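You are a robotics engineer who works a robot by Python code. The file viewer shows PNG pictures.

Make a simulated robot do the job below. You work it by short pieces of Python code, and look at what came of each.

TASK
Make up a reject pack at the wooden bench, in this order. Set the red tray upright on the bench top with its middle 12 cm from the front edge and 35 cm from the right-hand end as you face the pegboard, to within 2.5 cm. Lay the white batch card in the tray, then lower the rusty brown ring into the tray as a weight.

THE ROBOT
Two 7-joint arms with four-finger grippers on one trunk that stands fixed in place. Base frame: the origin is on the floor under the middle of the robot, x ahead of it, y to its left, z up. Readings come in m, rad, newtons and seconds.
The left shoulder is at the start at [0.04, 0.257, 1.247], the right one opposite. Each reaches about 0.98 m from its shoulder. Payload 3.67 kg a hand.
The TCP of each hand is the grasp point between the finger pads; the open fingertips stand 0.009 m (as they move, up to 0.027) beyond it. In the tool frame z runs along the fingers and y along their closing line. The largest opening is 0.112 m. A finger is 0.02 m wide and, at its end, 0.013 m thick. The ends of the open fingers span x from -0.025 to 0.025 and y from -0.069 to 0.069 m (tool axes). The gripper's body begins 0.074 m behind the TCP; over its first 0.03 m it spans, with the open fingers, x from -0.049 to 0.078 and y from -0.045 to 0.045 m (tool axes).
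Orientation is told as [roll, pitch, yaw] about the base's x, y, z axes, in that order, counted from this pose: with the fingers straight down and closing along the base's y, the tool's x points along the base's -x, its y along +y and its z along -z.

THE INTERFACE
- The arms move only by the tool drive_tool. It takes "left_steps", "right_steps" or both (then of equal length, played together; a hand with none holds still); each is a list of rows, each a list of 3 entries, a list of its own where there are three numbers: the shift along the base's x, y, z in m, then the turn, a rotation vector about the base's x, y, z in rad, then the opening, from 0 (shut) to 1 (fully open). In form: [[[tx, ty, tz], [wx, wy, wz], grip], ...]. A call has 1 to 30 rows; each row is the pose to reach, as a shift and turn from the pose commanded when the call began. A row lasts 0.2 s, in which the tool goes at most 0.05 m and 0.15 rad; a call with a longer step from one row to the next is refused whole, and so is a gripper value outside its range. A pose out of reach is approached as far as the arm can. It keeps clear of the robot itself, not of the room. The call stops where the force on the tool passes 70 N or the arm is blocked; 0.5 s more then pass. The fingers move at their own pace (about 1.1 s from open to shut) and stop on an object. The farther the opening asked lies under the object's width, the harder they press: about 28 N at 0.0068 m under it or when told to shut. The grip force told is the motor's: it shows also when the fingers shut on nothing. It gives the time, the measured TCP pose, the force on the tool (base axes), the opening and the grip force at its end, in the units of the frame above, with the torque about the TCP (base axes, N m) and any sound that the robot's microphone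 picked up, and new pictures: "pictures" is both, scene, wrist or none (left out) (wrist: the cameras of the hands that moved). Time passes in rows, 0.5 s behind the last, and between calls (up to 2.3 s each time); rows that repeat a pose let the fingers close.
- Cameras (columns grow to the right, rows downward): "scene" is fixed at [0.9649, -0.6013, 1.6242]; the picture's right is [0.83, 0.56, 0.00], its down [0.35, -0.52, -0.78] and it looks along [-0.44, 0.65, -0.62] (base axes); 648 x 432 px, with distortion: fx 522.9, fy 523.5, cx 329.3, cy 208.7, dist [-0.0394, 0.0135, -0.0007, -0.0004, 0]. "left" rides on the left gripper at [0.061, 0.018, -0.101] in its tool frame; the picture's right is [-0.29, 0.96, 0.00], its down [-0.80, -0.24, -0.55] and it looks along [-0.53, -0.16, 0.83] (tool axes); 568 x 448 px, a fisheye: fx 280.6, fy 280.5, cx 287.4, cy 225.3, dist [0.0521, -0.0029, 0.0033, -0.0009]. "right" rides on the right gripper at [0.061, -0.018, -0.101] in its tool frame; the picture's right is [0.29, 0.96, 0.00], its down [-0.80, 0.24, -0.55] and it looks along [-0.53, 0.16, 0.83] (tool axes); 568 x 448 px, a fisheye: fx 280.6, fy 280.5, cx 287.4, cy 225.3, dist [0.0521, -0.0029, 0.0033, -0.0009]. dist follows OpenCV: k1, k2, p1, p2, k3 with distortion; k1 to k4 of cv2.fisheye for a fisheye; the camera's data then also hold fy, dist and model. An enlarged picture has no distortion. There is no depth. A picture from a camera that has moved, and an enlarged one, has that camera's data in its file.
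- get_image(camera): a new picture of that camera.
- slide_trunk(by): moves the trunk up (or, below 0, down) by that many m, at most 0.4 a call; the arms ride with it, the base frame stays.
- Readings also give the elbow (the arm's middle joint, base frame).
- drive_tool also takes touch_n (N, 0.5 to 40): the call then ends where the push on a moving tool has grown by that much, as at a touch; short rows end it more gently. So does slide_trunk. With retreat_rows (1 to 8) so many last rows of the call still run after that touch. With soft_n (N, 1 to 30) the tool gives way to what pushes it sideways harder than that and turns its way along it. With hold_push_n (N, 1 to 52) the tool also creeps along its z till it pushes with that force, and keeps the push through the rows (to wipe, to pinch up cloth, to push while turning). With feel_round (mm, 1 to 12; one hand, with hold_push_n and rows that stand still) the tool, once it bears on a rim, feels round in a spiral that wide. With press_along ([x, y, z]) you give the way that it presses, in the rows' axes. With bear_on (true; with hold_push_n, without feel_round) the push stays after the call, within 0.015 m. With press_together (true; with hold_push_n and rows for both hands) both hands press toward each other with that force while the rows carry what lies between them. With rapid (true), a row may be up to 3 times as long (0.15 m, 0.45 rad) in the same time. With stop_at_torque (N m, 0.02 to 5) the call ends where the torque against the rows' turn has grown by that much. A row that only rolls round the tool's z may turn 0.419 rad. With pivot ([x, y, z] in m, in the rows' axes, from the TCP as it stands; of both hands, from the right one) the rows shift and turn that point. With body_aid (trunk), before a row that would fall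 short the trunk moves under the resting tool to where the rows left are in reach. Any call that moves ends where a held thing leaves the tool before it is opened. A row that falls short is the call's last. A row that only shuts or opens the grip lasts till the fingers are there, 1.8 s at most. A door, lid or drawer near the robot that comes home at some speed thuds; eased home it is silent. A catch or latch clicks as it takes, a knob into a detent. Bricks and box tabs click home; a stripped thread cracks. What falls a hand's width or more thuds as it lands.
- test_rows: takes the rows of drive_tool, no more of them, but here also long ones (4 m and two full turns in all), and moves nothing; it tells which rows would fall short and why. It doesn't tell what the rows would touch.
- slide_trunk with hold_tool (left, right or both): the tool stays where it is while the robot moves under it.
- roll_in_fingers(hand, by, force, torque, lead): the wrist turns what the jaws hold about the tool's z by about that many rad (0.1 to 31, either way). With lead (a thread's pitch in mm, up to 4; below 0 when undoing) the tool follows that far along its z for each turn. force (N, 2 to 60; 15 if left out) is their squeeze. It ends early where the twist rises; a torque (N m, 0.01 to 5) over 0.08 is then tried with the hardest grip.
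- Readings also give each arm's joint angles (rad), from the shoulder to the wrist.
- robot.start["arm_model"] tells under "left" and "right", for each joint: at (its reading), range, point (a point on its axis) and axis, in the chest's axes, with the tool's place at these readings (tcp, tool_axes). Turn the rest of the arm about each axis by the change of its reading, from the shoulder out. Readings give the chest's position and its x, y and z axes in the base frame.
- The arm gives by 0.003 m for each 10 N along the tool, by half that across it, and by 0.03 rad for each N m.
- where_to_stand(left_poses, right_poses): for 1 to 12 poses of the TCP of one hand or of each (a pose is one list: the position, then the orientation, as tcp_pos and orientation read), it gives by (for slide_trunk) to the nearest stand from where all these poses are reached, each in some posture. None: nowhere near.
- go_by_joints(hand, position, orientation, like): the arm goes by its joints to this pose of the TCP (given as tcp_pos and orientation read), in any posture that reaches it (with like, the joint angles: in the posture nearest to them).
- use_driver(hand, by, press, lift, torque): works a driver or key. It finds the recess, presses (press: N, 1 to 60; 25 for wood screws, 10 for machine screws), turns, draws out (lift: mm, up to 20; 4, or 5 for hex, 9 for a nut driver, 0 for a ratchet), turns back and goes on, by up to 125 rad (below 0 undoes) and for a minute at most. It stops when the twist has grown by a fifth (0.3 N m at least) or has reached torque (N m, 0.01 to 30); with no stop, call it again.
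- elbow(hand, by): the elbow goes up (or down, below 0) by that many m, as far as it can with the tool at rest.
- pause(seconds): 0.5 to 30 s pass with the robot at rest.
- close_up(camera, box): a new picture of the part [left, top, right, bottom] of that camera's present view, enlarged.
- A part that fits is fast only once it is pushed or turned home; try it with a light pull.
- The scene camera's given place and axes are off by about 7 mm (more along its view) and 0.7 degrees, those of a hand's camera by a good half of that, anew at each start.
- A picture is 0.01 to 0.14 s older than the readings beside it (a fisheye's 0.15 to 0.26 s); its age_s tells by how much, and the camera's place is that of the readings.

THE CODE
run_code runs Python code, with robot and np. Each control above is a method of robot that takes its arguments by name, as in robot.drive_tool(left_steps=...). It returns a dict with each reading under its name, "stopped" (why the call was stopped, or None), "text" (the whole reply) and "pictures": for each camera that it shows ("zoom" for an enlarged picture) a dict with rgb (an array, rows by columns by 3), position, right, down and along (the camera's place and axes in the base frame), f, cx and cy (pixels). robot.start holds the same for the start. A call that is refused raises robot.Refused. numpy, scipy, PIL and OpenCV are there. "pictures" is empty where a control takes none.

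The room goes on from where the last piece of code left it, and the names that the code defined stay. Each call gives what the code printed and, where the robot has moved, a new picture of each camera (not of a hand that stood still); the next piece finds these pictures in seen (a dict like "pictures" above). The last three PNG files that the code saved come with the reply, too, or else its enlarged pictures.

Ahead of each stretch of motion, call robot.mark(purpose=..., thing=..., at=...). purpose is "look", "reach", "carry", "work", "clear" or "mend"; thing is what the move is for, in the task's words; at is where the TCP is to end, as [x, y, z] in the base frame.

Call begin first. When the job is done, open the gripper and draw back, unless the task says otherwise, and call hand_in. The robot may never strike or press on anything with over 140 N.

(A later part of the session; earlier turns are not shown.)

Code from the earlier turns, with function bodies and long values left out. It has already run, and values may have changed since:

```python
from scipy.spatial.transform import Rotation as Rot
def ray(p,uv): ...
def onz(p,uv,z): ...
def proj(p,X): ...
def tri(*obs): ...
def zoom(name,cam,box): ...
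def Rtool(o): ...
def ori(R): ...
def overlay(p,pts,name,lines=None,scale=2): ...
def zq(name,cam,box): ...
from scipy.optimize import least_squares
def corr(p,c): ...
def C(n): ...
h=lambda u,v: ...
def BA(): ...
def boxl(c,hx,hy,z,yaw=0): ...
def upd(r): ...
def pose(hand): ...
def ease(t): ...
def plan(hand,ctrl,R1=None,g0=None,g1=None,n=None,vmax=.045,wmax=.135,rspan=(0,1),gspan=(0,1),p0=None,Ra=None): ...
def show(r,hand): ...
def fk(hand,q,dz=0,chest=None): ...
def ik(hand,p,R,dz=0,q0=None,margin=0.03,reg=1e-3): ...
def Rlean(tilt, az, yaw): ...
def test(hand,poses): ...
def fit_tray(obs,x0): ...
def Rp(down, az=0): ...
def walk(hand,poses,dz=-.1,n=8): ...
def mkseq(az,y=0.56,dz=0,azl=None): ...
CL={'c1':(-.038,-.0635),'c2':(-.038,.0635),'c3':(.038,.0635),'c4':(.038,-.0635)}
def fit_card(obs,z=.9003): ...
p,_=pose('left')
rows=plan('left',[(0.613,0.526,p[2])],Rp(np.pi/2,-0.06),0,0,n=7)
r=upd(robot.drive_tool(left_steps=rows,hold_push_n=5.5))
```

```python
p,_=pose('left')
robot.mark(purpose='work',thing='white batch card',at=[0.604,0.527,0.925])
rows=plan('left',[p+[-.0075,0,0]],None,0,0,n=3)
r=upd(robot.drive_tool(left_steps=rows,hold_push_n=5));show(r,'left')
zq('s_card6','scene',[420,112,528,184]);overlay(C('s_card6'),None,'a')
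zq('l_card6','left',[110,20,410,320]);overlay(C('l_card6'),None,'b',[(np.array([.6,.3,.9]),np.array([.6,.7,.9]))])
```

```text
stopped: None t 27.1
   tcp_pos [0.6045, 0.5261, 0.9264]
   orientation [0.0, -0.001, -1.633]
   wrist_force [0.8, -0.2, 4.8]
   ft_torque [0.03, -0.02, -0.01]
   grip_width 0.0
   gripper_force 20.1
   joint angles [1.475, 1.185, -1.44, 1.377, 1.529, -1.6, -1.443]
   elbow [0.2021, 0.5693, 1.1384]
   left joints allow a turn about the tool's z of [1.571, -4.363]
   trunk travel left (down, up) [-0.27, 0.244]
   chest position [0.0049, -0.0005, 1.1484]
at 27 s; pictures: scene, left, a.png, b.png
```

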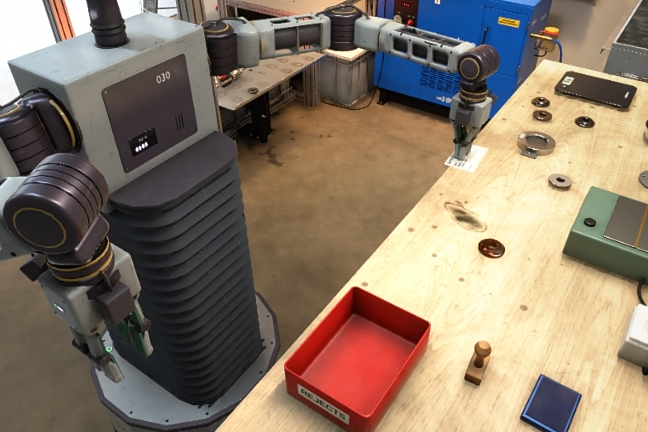

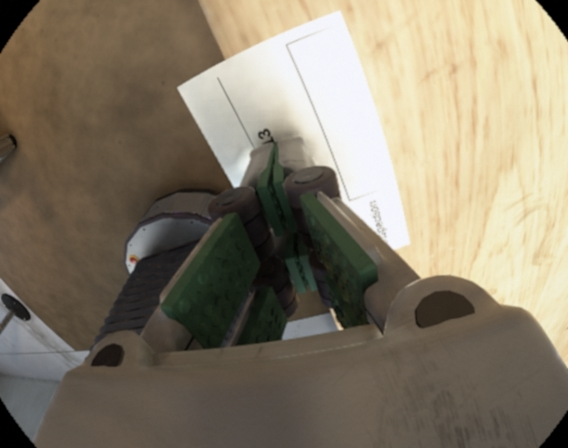

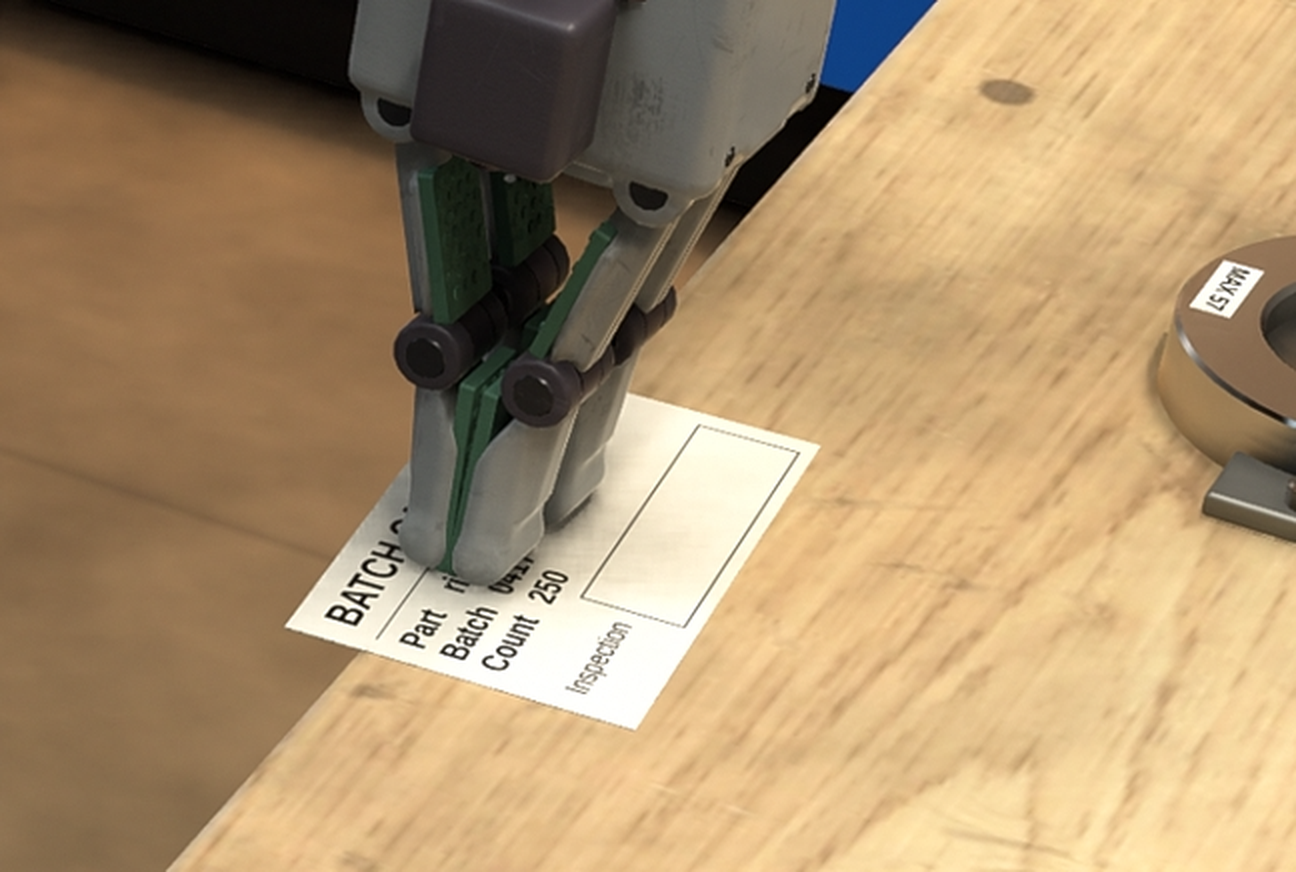

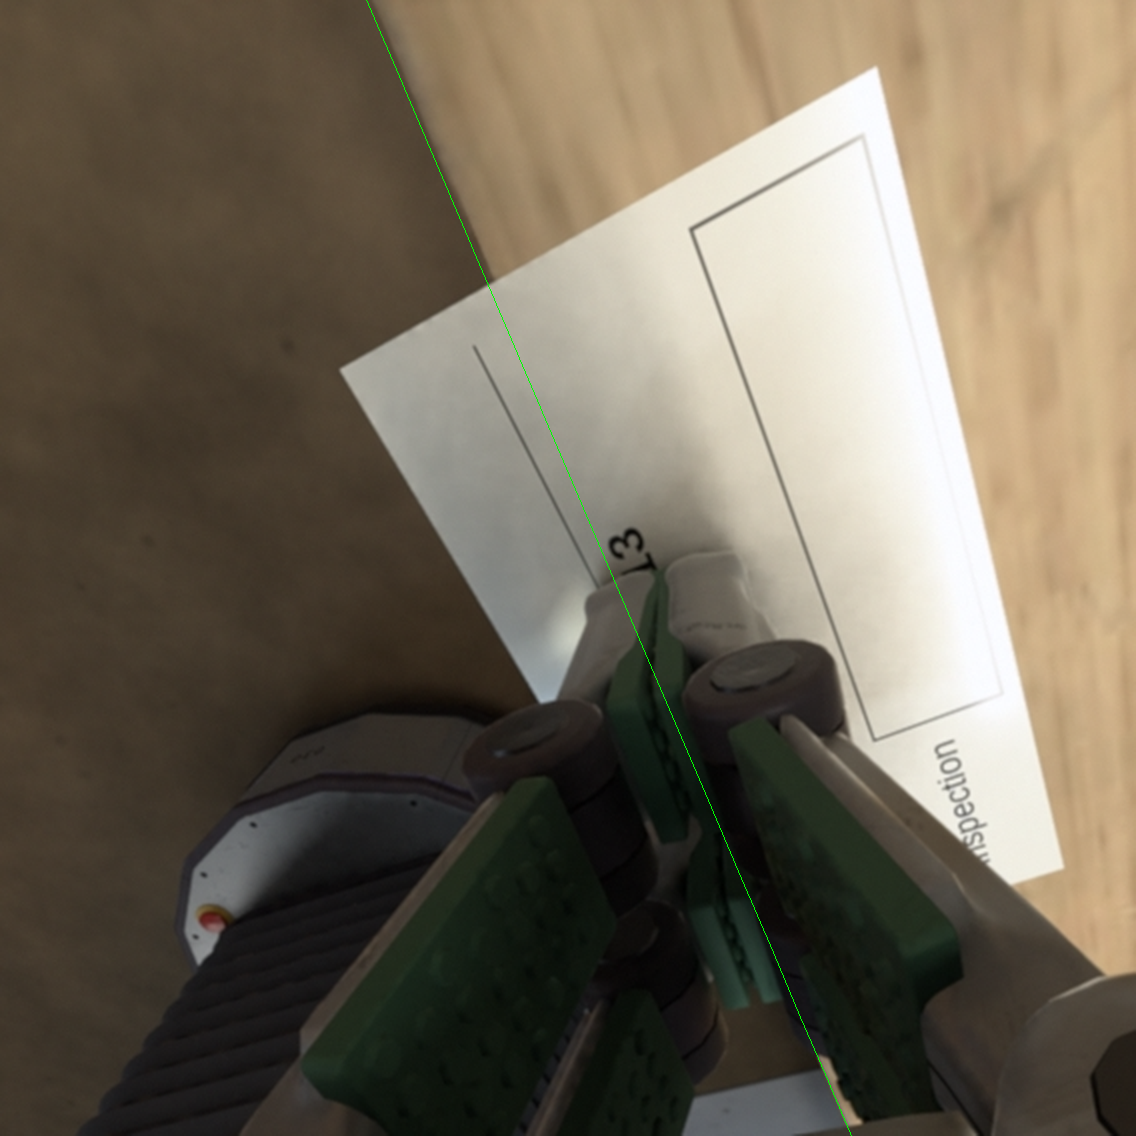

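```python
cp=fit_card([('s_card6','c1',h(285,627)),('s_card6','c4',h(635,730)),('s_card6','c3',h(821,445))])
fit_card([('l_card6','c2',h(339,369)),('l_card6','c3',h(877,66)),('l_card6','c4',h(1064,867))])
def plan_tip(hand,ctrl,R1,g0,g1,off=(0,0,.026),**kw):
    p0,Ra=pose(hand);off=np.array(off);t0=p0+Ra@off
    rows=plan(hand,ctrl,R1,g0,g1,p0=t0,**kw);out=[]
    for x,w,g in rows:
        R=Rot.from_rotvec(w).as_matrix()@Ra;out.append([(t0+x-R@off-p0).tolist(),w,g])
    return out
def poses_of(hand,rows):
    p0,Ra=pose(hand);return [(p0+x,Rot.from_rotvec(w).as_matrix()@Ra,g) for x,w,g in rows]
p,Ra=pose('left');t0=p+Ra@[0,0,.026]
for az in(.068,.12,.18):
    Tp=np.array([0.563,0.524,0.9015])
    rows=plan_tip('left',[t0+[0,0,.04],(0.565,0.524,0.945),Tp],Rp(0,az),0,.27,n=19,rspan=(.1,1),gspan=(.35,.8))
    print(az,robot.test_rows(left_steps=rows)['text'], np.linalg.norm(np.diff([x[1] for x in rows],axis=0),axis=1).max())
    print('   ',test('left',[(a,b) for a,b,g in poses_of('left',rows)][::2]+[([0.569,0.526,0.9],Rp(0,az)),([0.58,0.47,1.0],Rp(0.3,az)),([0.6,0.3,1.05],Rp(.8,az)),([0.66,-0.155,1.06],Rp(.95,az-.068)),([0.69,-0.155,0.97],Rp(.95,az-.068))]))
for a,b,g in poses_of('left',rows):
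    w=g*.056+.013;print(a+b@[0,-w,.027],a+b@[0,w,.027],round(g,2))
walk('left',[(a,b) for a,b,g in poses_of('left',rows)][::2],n=2)
```

```text
card [0.6168 0.5304 0.0662] res [-0.0001  0.0002  0.0002  0.     -0.0001 -0.0002]
card [0.6179 0.5312 0.0631] res [-0.0005  0.0004  0.0002  0.0006  0.0003 -0.001 ]
0.068 every row is in reach 0.14447773055885316
    every row is in reach
0.12 every row is in reach 0.144851066970176
    every row is in reach
0.18 every row is in reach 0.14543327707825632
    every row is in reach
[0.5915 0.5269 0.9   ] [0.6175 0.5253 0.9   ] 0.0
[0.5915 0.5269 0.9016] [0.6174 0.5253 0.9016] 0.0
[0.5913 0.5268 0.9042] [0.6173 0.5253 0.9046] 0.0
[0.5909 0.5268 0.9074] [0.6168 0.5253 0.9089] 0.0
[0.5901 0.5266 0.9111] [0.6158 0.5254 0.9143] 0.0
[0.5885 0.5264 0.915 ] [0.6139 0.5254 0.9205] 0.0
[0.5854 0.5261 0.9187] [0.6113 0.5254 0.9273] 0.01
[0.5801 0.5258 0.9211] [0.6079 0.5253 0.9343] 0.04
[0.5738 0.5253 0.9215] [0.6025 0.5252 0.9402] 0.07
[0.5672 0.5249 0.9188] [0.5957 0.525  0.9438] 0.11
[0.562  0.5244 0.9131] [0.5889 0.5248 0.9445] 0.14
[0.5588 0.5241 0.9054] [0.5829 0.5247 0.9434] 0.17
[0.5577 0.524  0.8973] [0.578  0.5246 0.9413] 0.2
[0.5581 0.5239 0.8896] [0.5739 0.5245 0.9392] 0.23
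[0.5594 0.5239 0.8828] [0.5706 0.5244 0.9372] 0.26
[0.5611 0.524  0.8784] [0.5677 0.5243 0.9343] 0.27
[0.5626 0.5241 0.8756] [0.5656 0.5243 0.9318] 0.27
[0.5636 0.5242 0.8739] [0.5644 0.5242 0.9302] 0.27
[0.564  0.5242 0.8734] [0.564  0.5242 0.9296] 0.27
[0.6045 0.5261 0.927 ] [ 1.4779  1.1705 -1.4408  1.3578  1.5269 -1.6065 -1.449 ] 0.0 elbow [0.2062 0.5676 1.1357]
[0.6039 0.5261 0.9314] [ 1.4815  1.1829 -1.4365  1.376   1.5246 -1.5992 -1.4414] 0.0 elbow [0.2023 0.5697 1.1367]
[0.5996 0.5258 0.9394] [ 1.4758  1.2647 -1.4235  1.4934  1.503  -1.506  -1.3922] 0.0 elbow [0.1762 0.5819 1.1387]
[0.5898 0.5251 0.9486] [ 1.456   1.4106 -1.4156  1.6905  1.4443 -1.3141 -1.3036] 0.0 elbow [0.1276 0.5983 1.1419]
[0.5734 0.5239 0.9535] [ 1.4245  1.5957 -1.4458  1.9186  1.3047 -1.0258 -1.1617] 0.0 elbow [0.0637 0.6086 1.1475]
[0.555  0.5223 0.9463] [ 1.3922  1.7616 -1.5565  2.1067  0.9501 -0.6865 -0.8645] 0.0 elbow [0.0058 0.6077 1.1536]
[0.5436 0.521  0.9306] [ 1.547   1.8392 -1.8854  2.1865  0.1971 -0.5005 -0.2546] 0.0 elbow [-0.0237  0.6035  1.1384]
[0.5388 0.52   0.9154] [ 1.7813  1.8546 -2.2608  2.1688 -0.5437 -0.555   0.3401] 0.0 elbow [-0.0284  0.6008  1.1112]
[0.5376 0.5195 0.9051] [ 1.8378  1.8009 -2.431   2.1183 -0.9056 -0.718   0.6685] 0.0 elbow [-0.011   0.6034  1.1075]
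[0.5374 0.5193 0.9015] [ 1.843   1.7647 -2.4807  2.0941 -0.9887 -0.7992  0.7569] 0.0 elbow [0.0005 0.6051 1.1093]
at 27 s; pictures: scene
```

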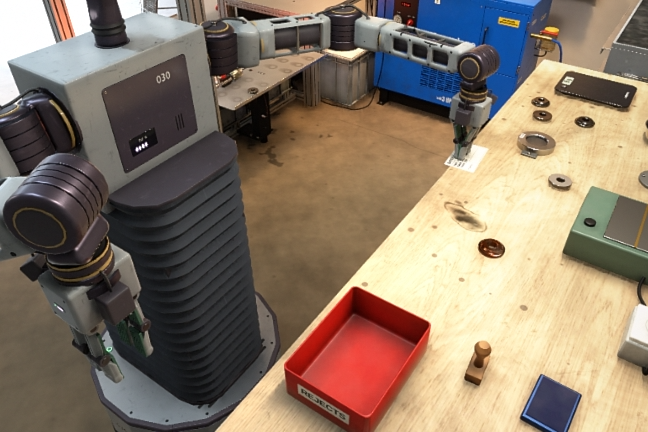

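```python
az=.11
Tp=np.array([0.559,0.5245,0.9015])
rows=plan_tip('left',[t0+[0,0,.045],(0.557,0.524,0.95),Tp],Rp(0,az),0,.27,n=23,rspan=(.1,1),gspan=(.35,.8))
print(robot.test_rows(left_steps=rows)['text'])
robot.mark(purpose='reach',thing='white batch card',at=[0.568,0.526,0.901])
r=upd(robot.drive_tool(left_steps=rows));show(r,'left')
def cardpts(x,z=.9003):
    R=Rot.from_euler('z',x[2]).as_matrix()[:2,:2];return [np.r_[x[:2]+R@CL[k],z] for k in CL]
zq('s_card7','scene',[395,112,503,184]);overlay(C('s_card7'),cardpts(cp),'a')
zq('l_card7','left',[130,50,430,350]);overlay(C('l_card7'),cardpts(cp),'b',[(np.array([.6,.3,.9]),np.array([.6,.62,.9]))])
```

```text
every row is in reach
stopped: None t 32.4
   tcp_pos [0.5336, 0.522, 0.8984]
   orientation [1.571, -0.001, -1.466]
   wrist_force [-1.0, -1.1, -0.2]
   ft_torque [-0.02, 0.04, 0.01]
   grip_width 0.0293
   gripper_force 0.2
   joint angles [1.943, 1.857, -2.546, 2.073, -1.152, -0.661, 0.841]
   elbow [-0.0262, 0.5988, 1.0963]
   left joints allow a turn about the tool's z of [3.84, -2.094]
   trunk travel left (down, up) [-0.27, 0.244]
   chest position [0.0042, 0.0005, 1.1475]
at 32 s; pictures: scene, left, a.png, b.png
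```

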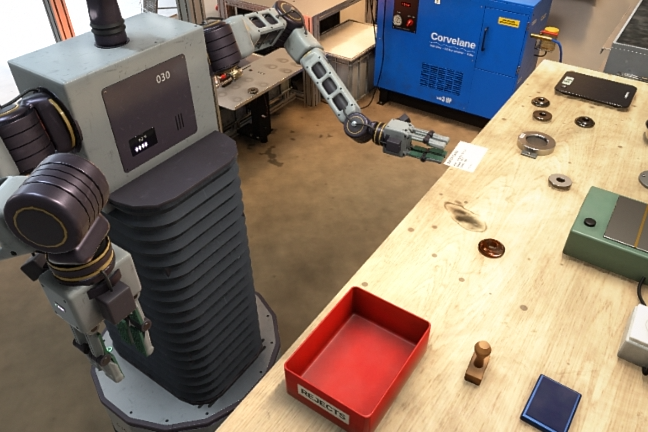

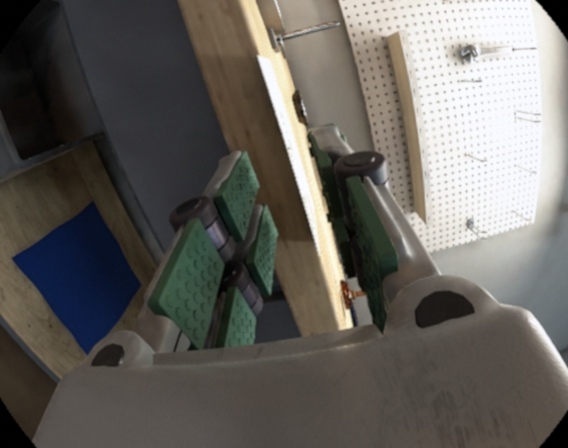

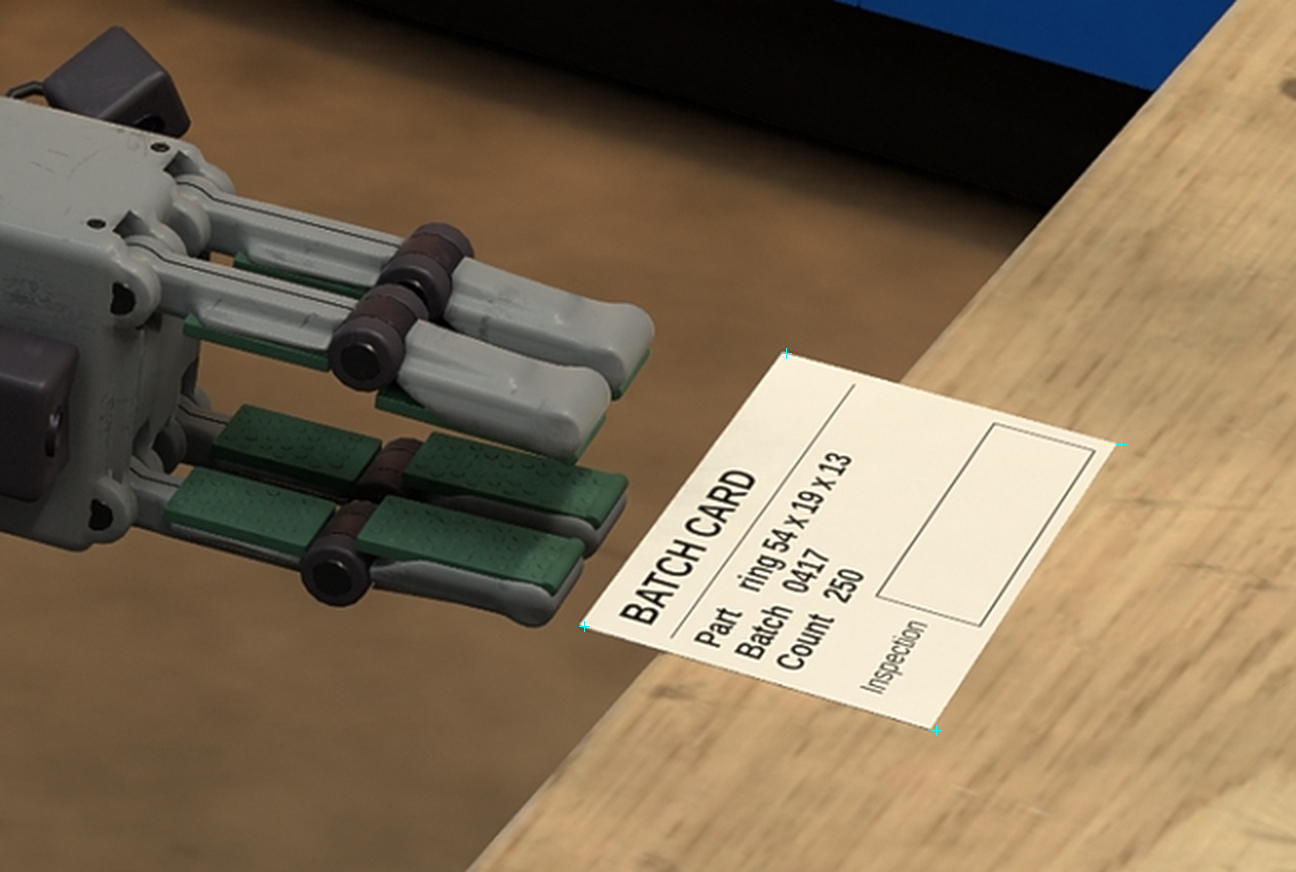

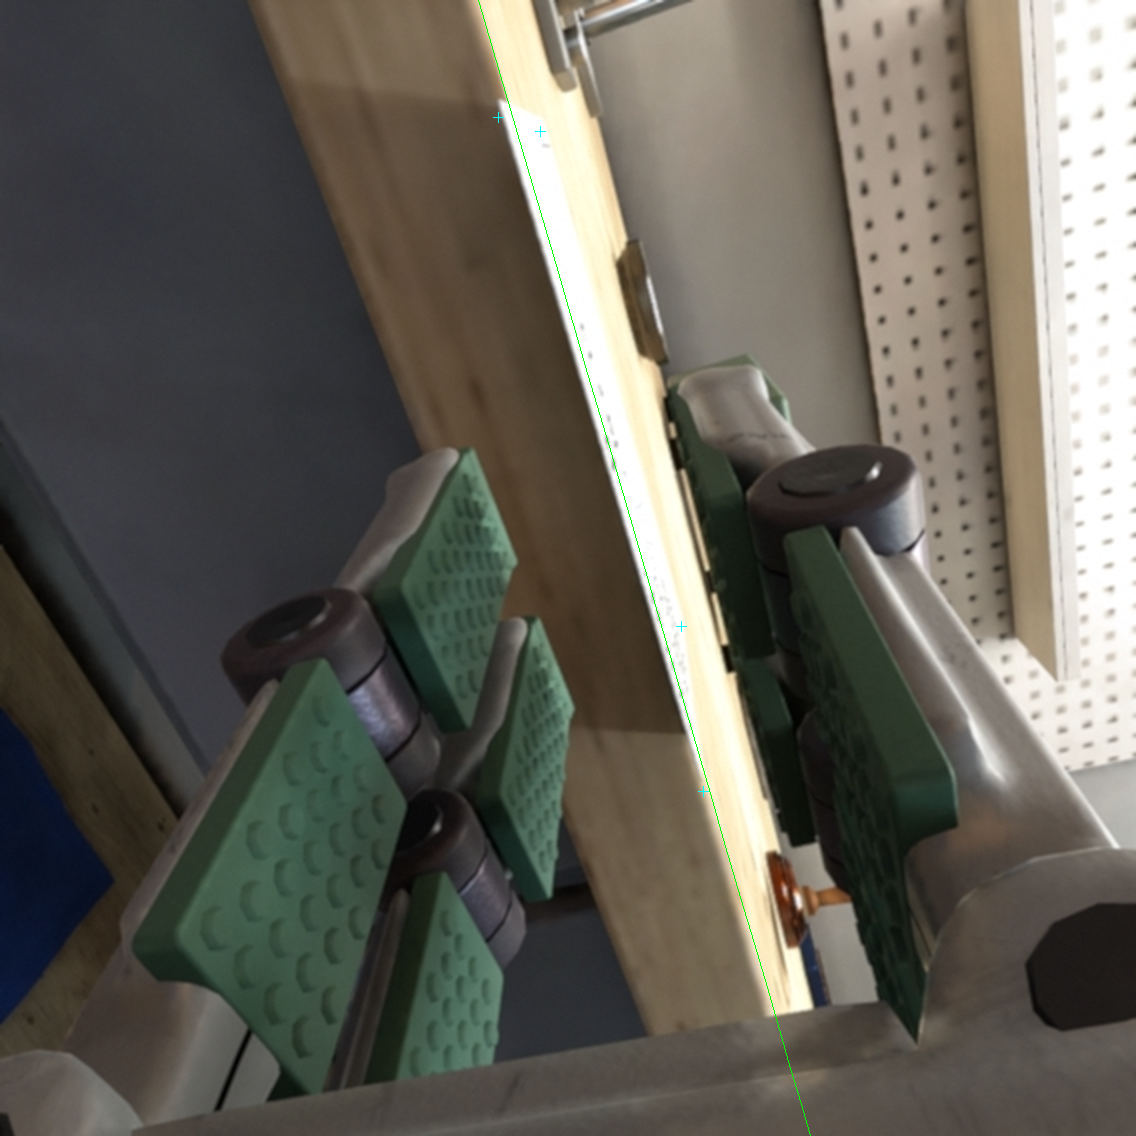

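```python
G=np.array([0.568,0.527,0.9010])
rows=plan('left',[G],Rp(0,.09),.27,.15,n=5)
print(robot.test_rows(left_steps=rows)['text'])
r=upd(robot.drive_tool(left_steps=rows));show(r,'left')
zq('s_card8','scene',[395,112,503,184]);overlay(C('s_card8'),cardpts(cp),'a')
p,Ra=pose('left')
zq('l_card8','left',[180,60,380,260]);overlay(C('l_card8'),None,'b',[(p+Ra@[-.025,0,.026],p+Ra@[.025,0,.026]),(p+Ra@[-.065,0,.01],p+Ra@[.065,0,.01])])
```

```text
every row is in reach
stopped: None t 33.9
   tcp_pos [0.5673, 0.5275, 0.9021]
   orientation [1.571, -0.001, -1.477]
   wrist_force [0.0, -1.2, -1.1]
   ft_torque [-0.02, -0.01, -0.02]
   grip_width 0.016
   gripper_force 0.0
   joint angles [1.798, 1.7, -2.419, 1.993, -1.094, -0.719, 0.918]
   elbow [0.023, 0.6068, 1.1188]
   left joints allow a turn about the tool's z of [3.84, -2.094]
   trunk travel left (down, up) [-0.27, 0.244]
   chest position [0.0043, 0.0005, 1.1477]
at 34 s; pictures: scene, left, a.png, b.png
```

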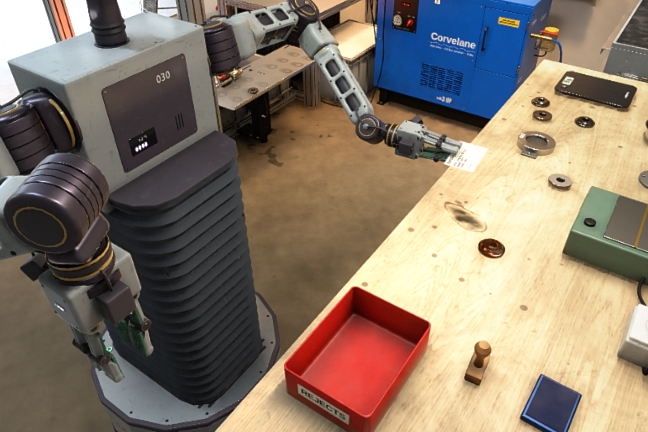

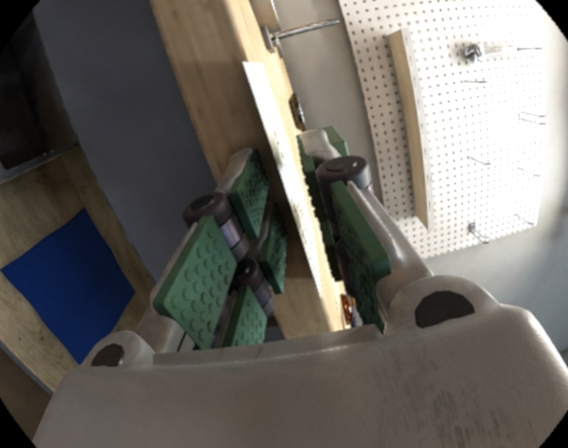

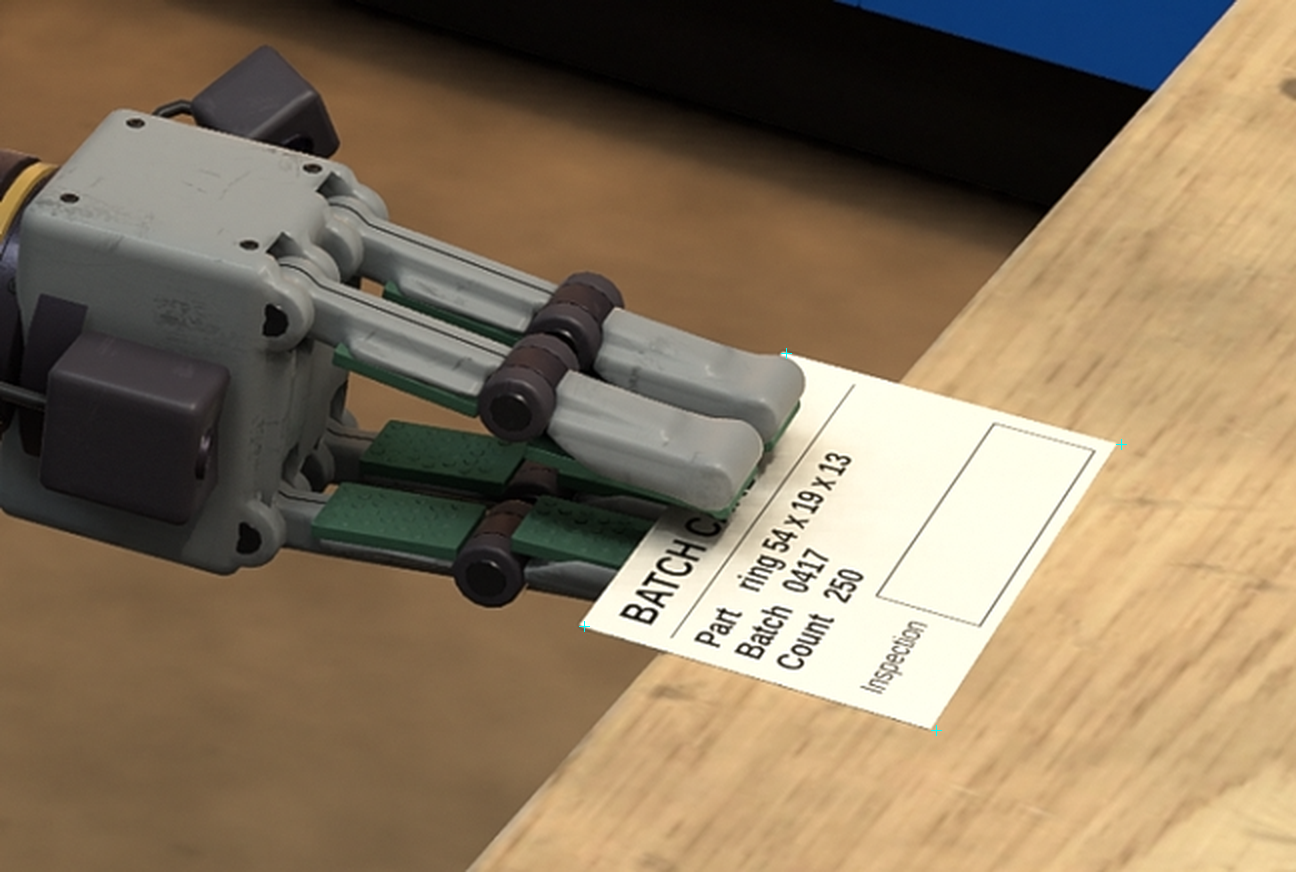

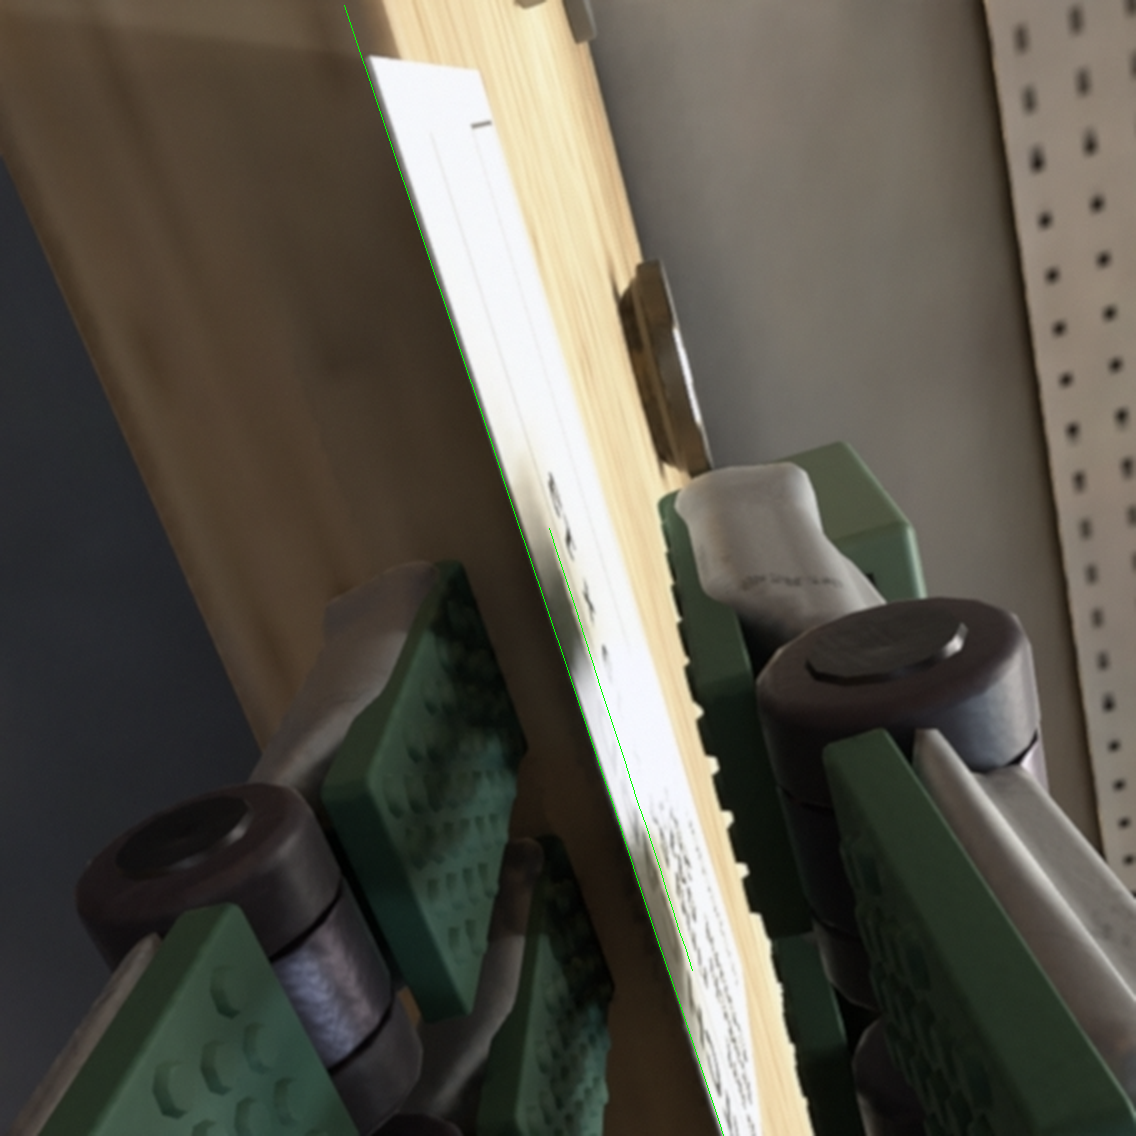

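```python
r=upd(robot.drive_tool(left_steps=[[[0,0,0],[0,0,0],0]]));show(r,'left')
zq('s_card9','scene',[395,112,503,184]);overlay(C('s_card9'),cardpts(cp),'a')
p,Ra=pose('left')
zq('l_card9','left',[180,60,380,260]);overlay(C('l_card9'),None,'b')
```

```text
stopped: None t 34.5
   tcp_pos [0.5677, 0.5271, 0.9026]
   orientation [1.57, -0.001, -1.477]
   wrist_force [0.6, -0.5, -0.1]
   ft_torque [-0.02, -0.01, 0.02]
   grip_width 0.001
   gripper_force 21.7
   joint angles [1.798, 1.702, -2.419, 1.995, -1.091, -0.717, 0.915]
   elbow [0.023, 0.6068, 1.1188]
   left joints allow a turn about the tool's z of [3.84, -2.094]
   trunk travel left (down, up) [-0.27, 0.244]
   chest position [0.0044, 0.0005, 1.1477]
at 35 s; pictures: scene, left, a.png, b.png
```

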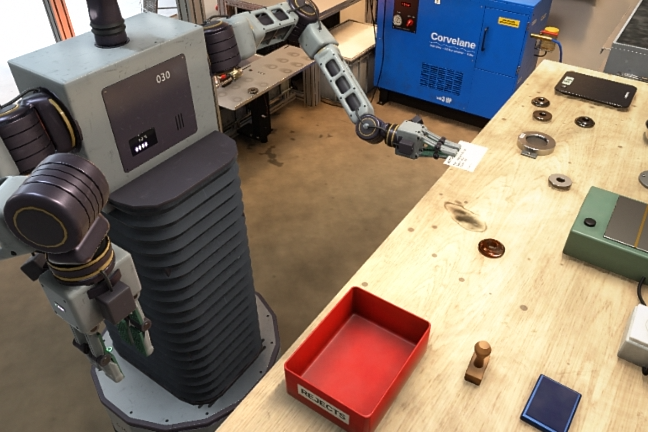

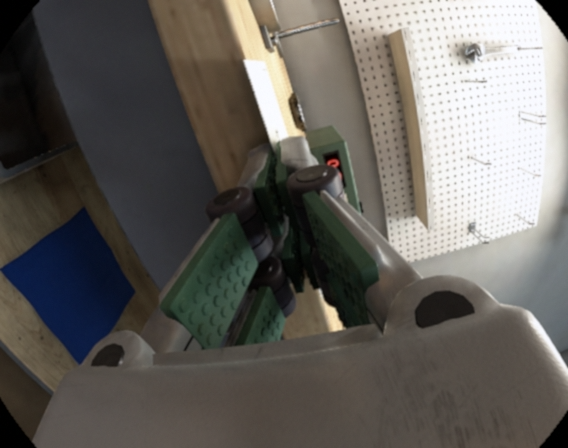

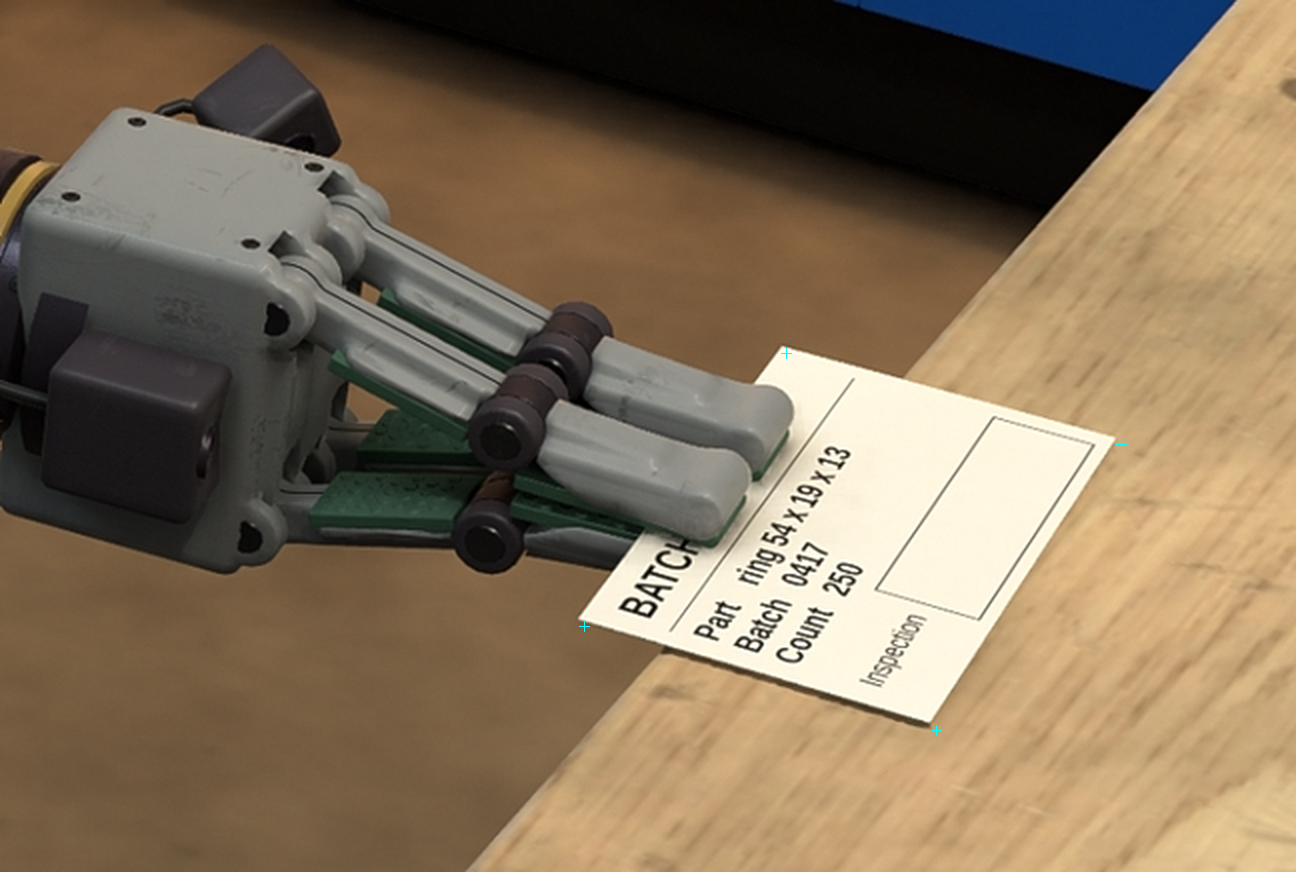

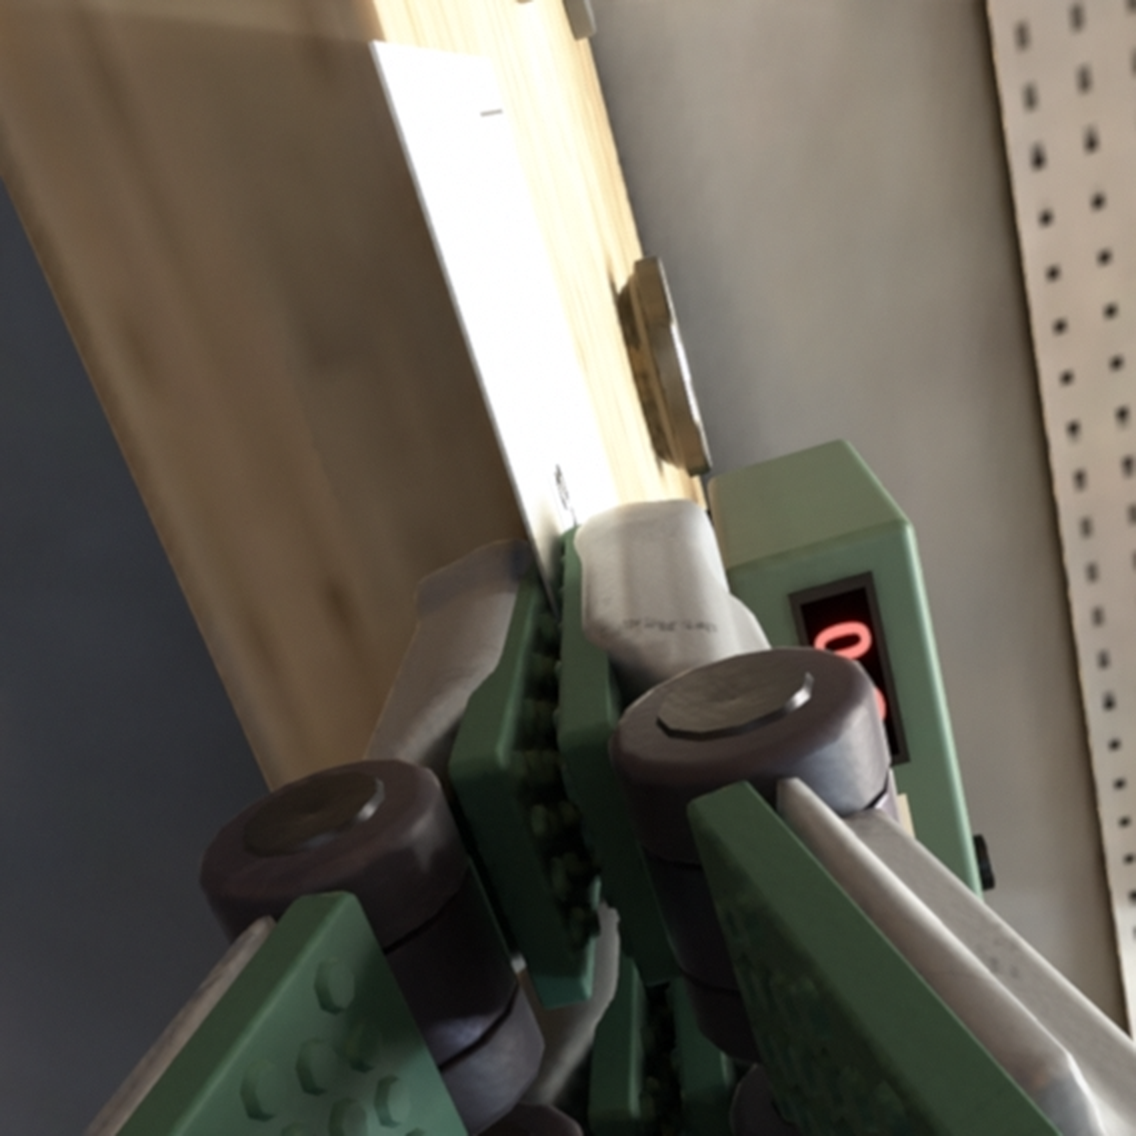

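```python
p,Ra=pose('left');OFF=np.array([0,0,.086]);f0=p+Ra@OFF
R1=Rp(.95,0)@Rot.from_rotvec([0,0.026,0]).as_matrix()
F1=np.array([0.755,-0.15,0.99])
rows=plan_tip('left',[f0+[0,0,.12],(0.68,0.40,1.05),(0.75,-0.13,1.06),F1],R1,0,0,off=OFF,n=27,rspan=(.06,.75))
print(len(rows),robot.test_rows(left_steps=rows)['text'],np.linalg.norm(np.diff([x[0] for x in rows],axis=0),axis=1).max())
for a,b,g in poses_of('left',rows)[::2]: print(a,a+b@OFF,a+b@[0,-.013,.027])
print('card axis',R1@Ra.T@np.array([-np.sin(.066),np.cos(.066),0]))
```

```text
27 every row is in reach 0.04505025064723005
[0.5677 0.5271 0.9052] [0.6533 0.5351 0.9051] [0.5946 0.5296 0.8922]
[0.5681 0.525  0.9265] [0.6537 0.533  0.9254] [0.5948 0.5275 0.9132]
[0.5713 0.5084 0.9672] [0.6567 0.516  0.9607] [0.5972 0.5107 0.9522]
[0.58   0.4635 1.0087] [0.6643 0.4705 0.9931] [0.6041 0.4656 0.991 ]
[0.5933 0.3977 1.0418] [0.6747 0.4038 1.0145] [0.6148 0.3995 1.0209]
[0.6105 0.3195 1.0675] [0.6866 0.3246 1.0278] [0.6284 0.3209 1.0435]
[0.6302 0.2346 1.0863] [0.6992 0.2387 1.0352] [0.6441 0.2358 1.0598]
[0.6504 0.1481 1.0981] [0.7118 0.1514 1.0379] [0.6606 0.1491 1.0699]
[0.669  0.0648 1.103 ] [0.7237 0.0675 1.0367] [0.6761 0.0656 1.0739]
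[ 0.6836 -0.0105  1.1013] [ 0.7344 -0.0082  1.0319] [ 0.6891 -0.0098  1.0718]
[ 0.6933 -0.0736  1.0936] [ 0.7433 -0.0714  1.0237] [ 0.6984 -0.0729  1.0641]
[ 0.7    -0.1204  1.0823] [ 0.75   -0.1181  1.0124] [ 0.7051 -0.1197  1.0528]
[ 0.704  -0.1467  1.0684] [ 0.754  -0.1445  0.9984] [ 0.7091 -0.146   1.0389]
[ 0.705  -0.1522  1.0599] [ 0.755 -0.15   0.99 ] [ 0.7101 -0.1515  1.0304]
card axis [ 0.0019  1.     -0.0009]
at 35 s; pictures: scene
```

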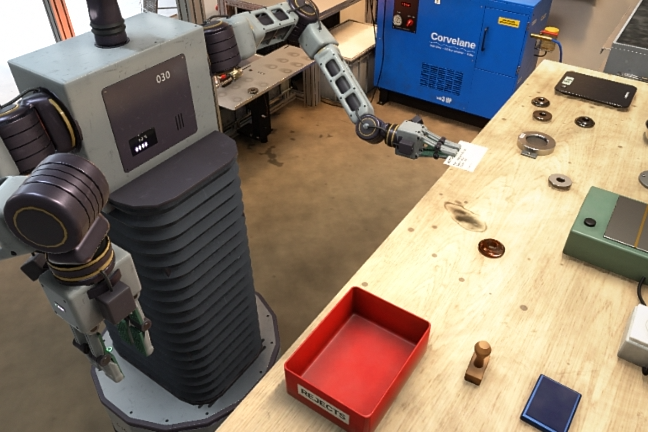

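```python
robot.mark(purpose='carry',thing='white batch card',at=[0.712,-0.152,0.974])
r=upd(robot.drive_tool(left_steps=rows));show(r,'left')
p,Rb=pose('left')
cardT=[Ra.T@(np.r_[c[:2],0.9026]-np.array([0.5677,0.5271,0.9026])) for c in cardpts(cp)]
L=boxl([.72,-.167],.075,.1,.97)
zq('s_c10','scene',[260,200,500,360]);overlay(C('s_c10'),[p+Rb@c for c in cardT],'a',L)
zq('l_c10','left',[110,20,430,340]);overlay(C('l_c10'),[p+Rb@c for c in cardT],'b',L)
```

```text
stopped: None t 41.0
   tcp_pos [0.7063, -0.1508, 1.0584]
   orientation [0.62, 0.023, -1.556]
   wrist_force [-0.1, 0.0, 0.2]
   ft_torque [-0.03, 0.03, -0.01]
   grip_width 0.001
   gripper_force 22.3
   joint angles [1.667, -0.079, -1.459, 1.08, 1.025, -1.477, -0.408]
   elbow [0.3871, 0.1976, 1.187]
   left joints allow a turn about the tool's z of [2.618, -3.84]
   trunk travel left (down, up) [-0.27, 0.244]
   chest position [0.0055, -0.0022, 1.1495]
at 41 s; pictures: scene, left, a.png, b.png
```

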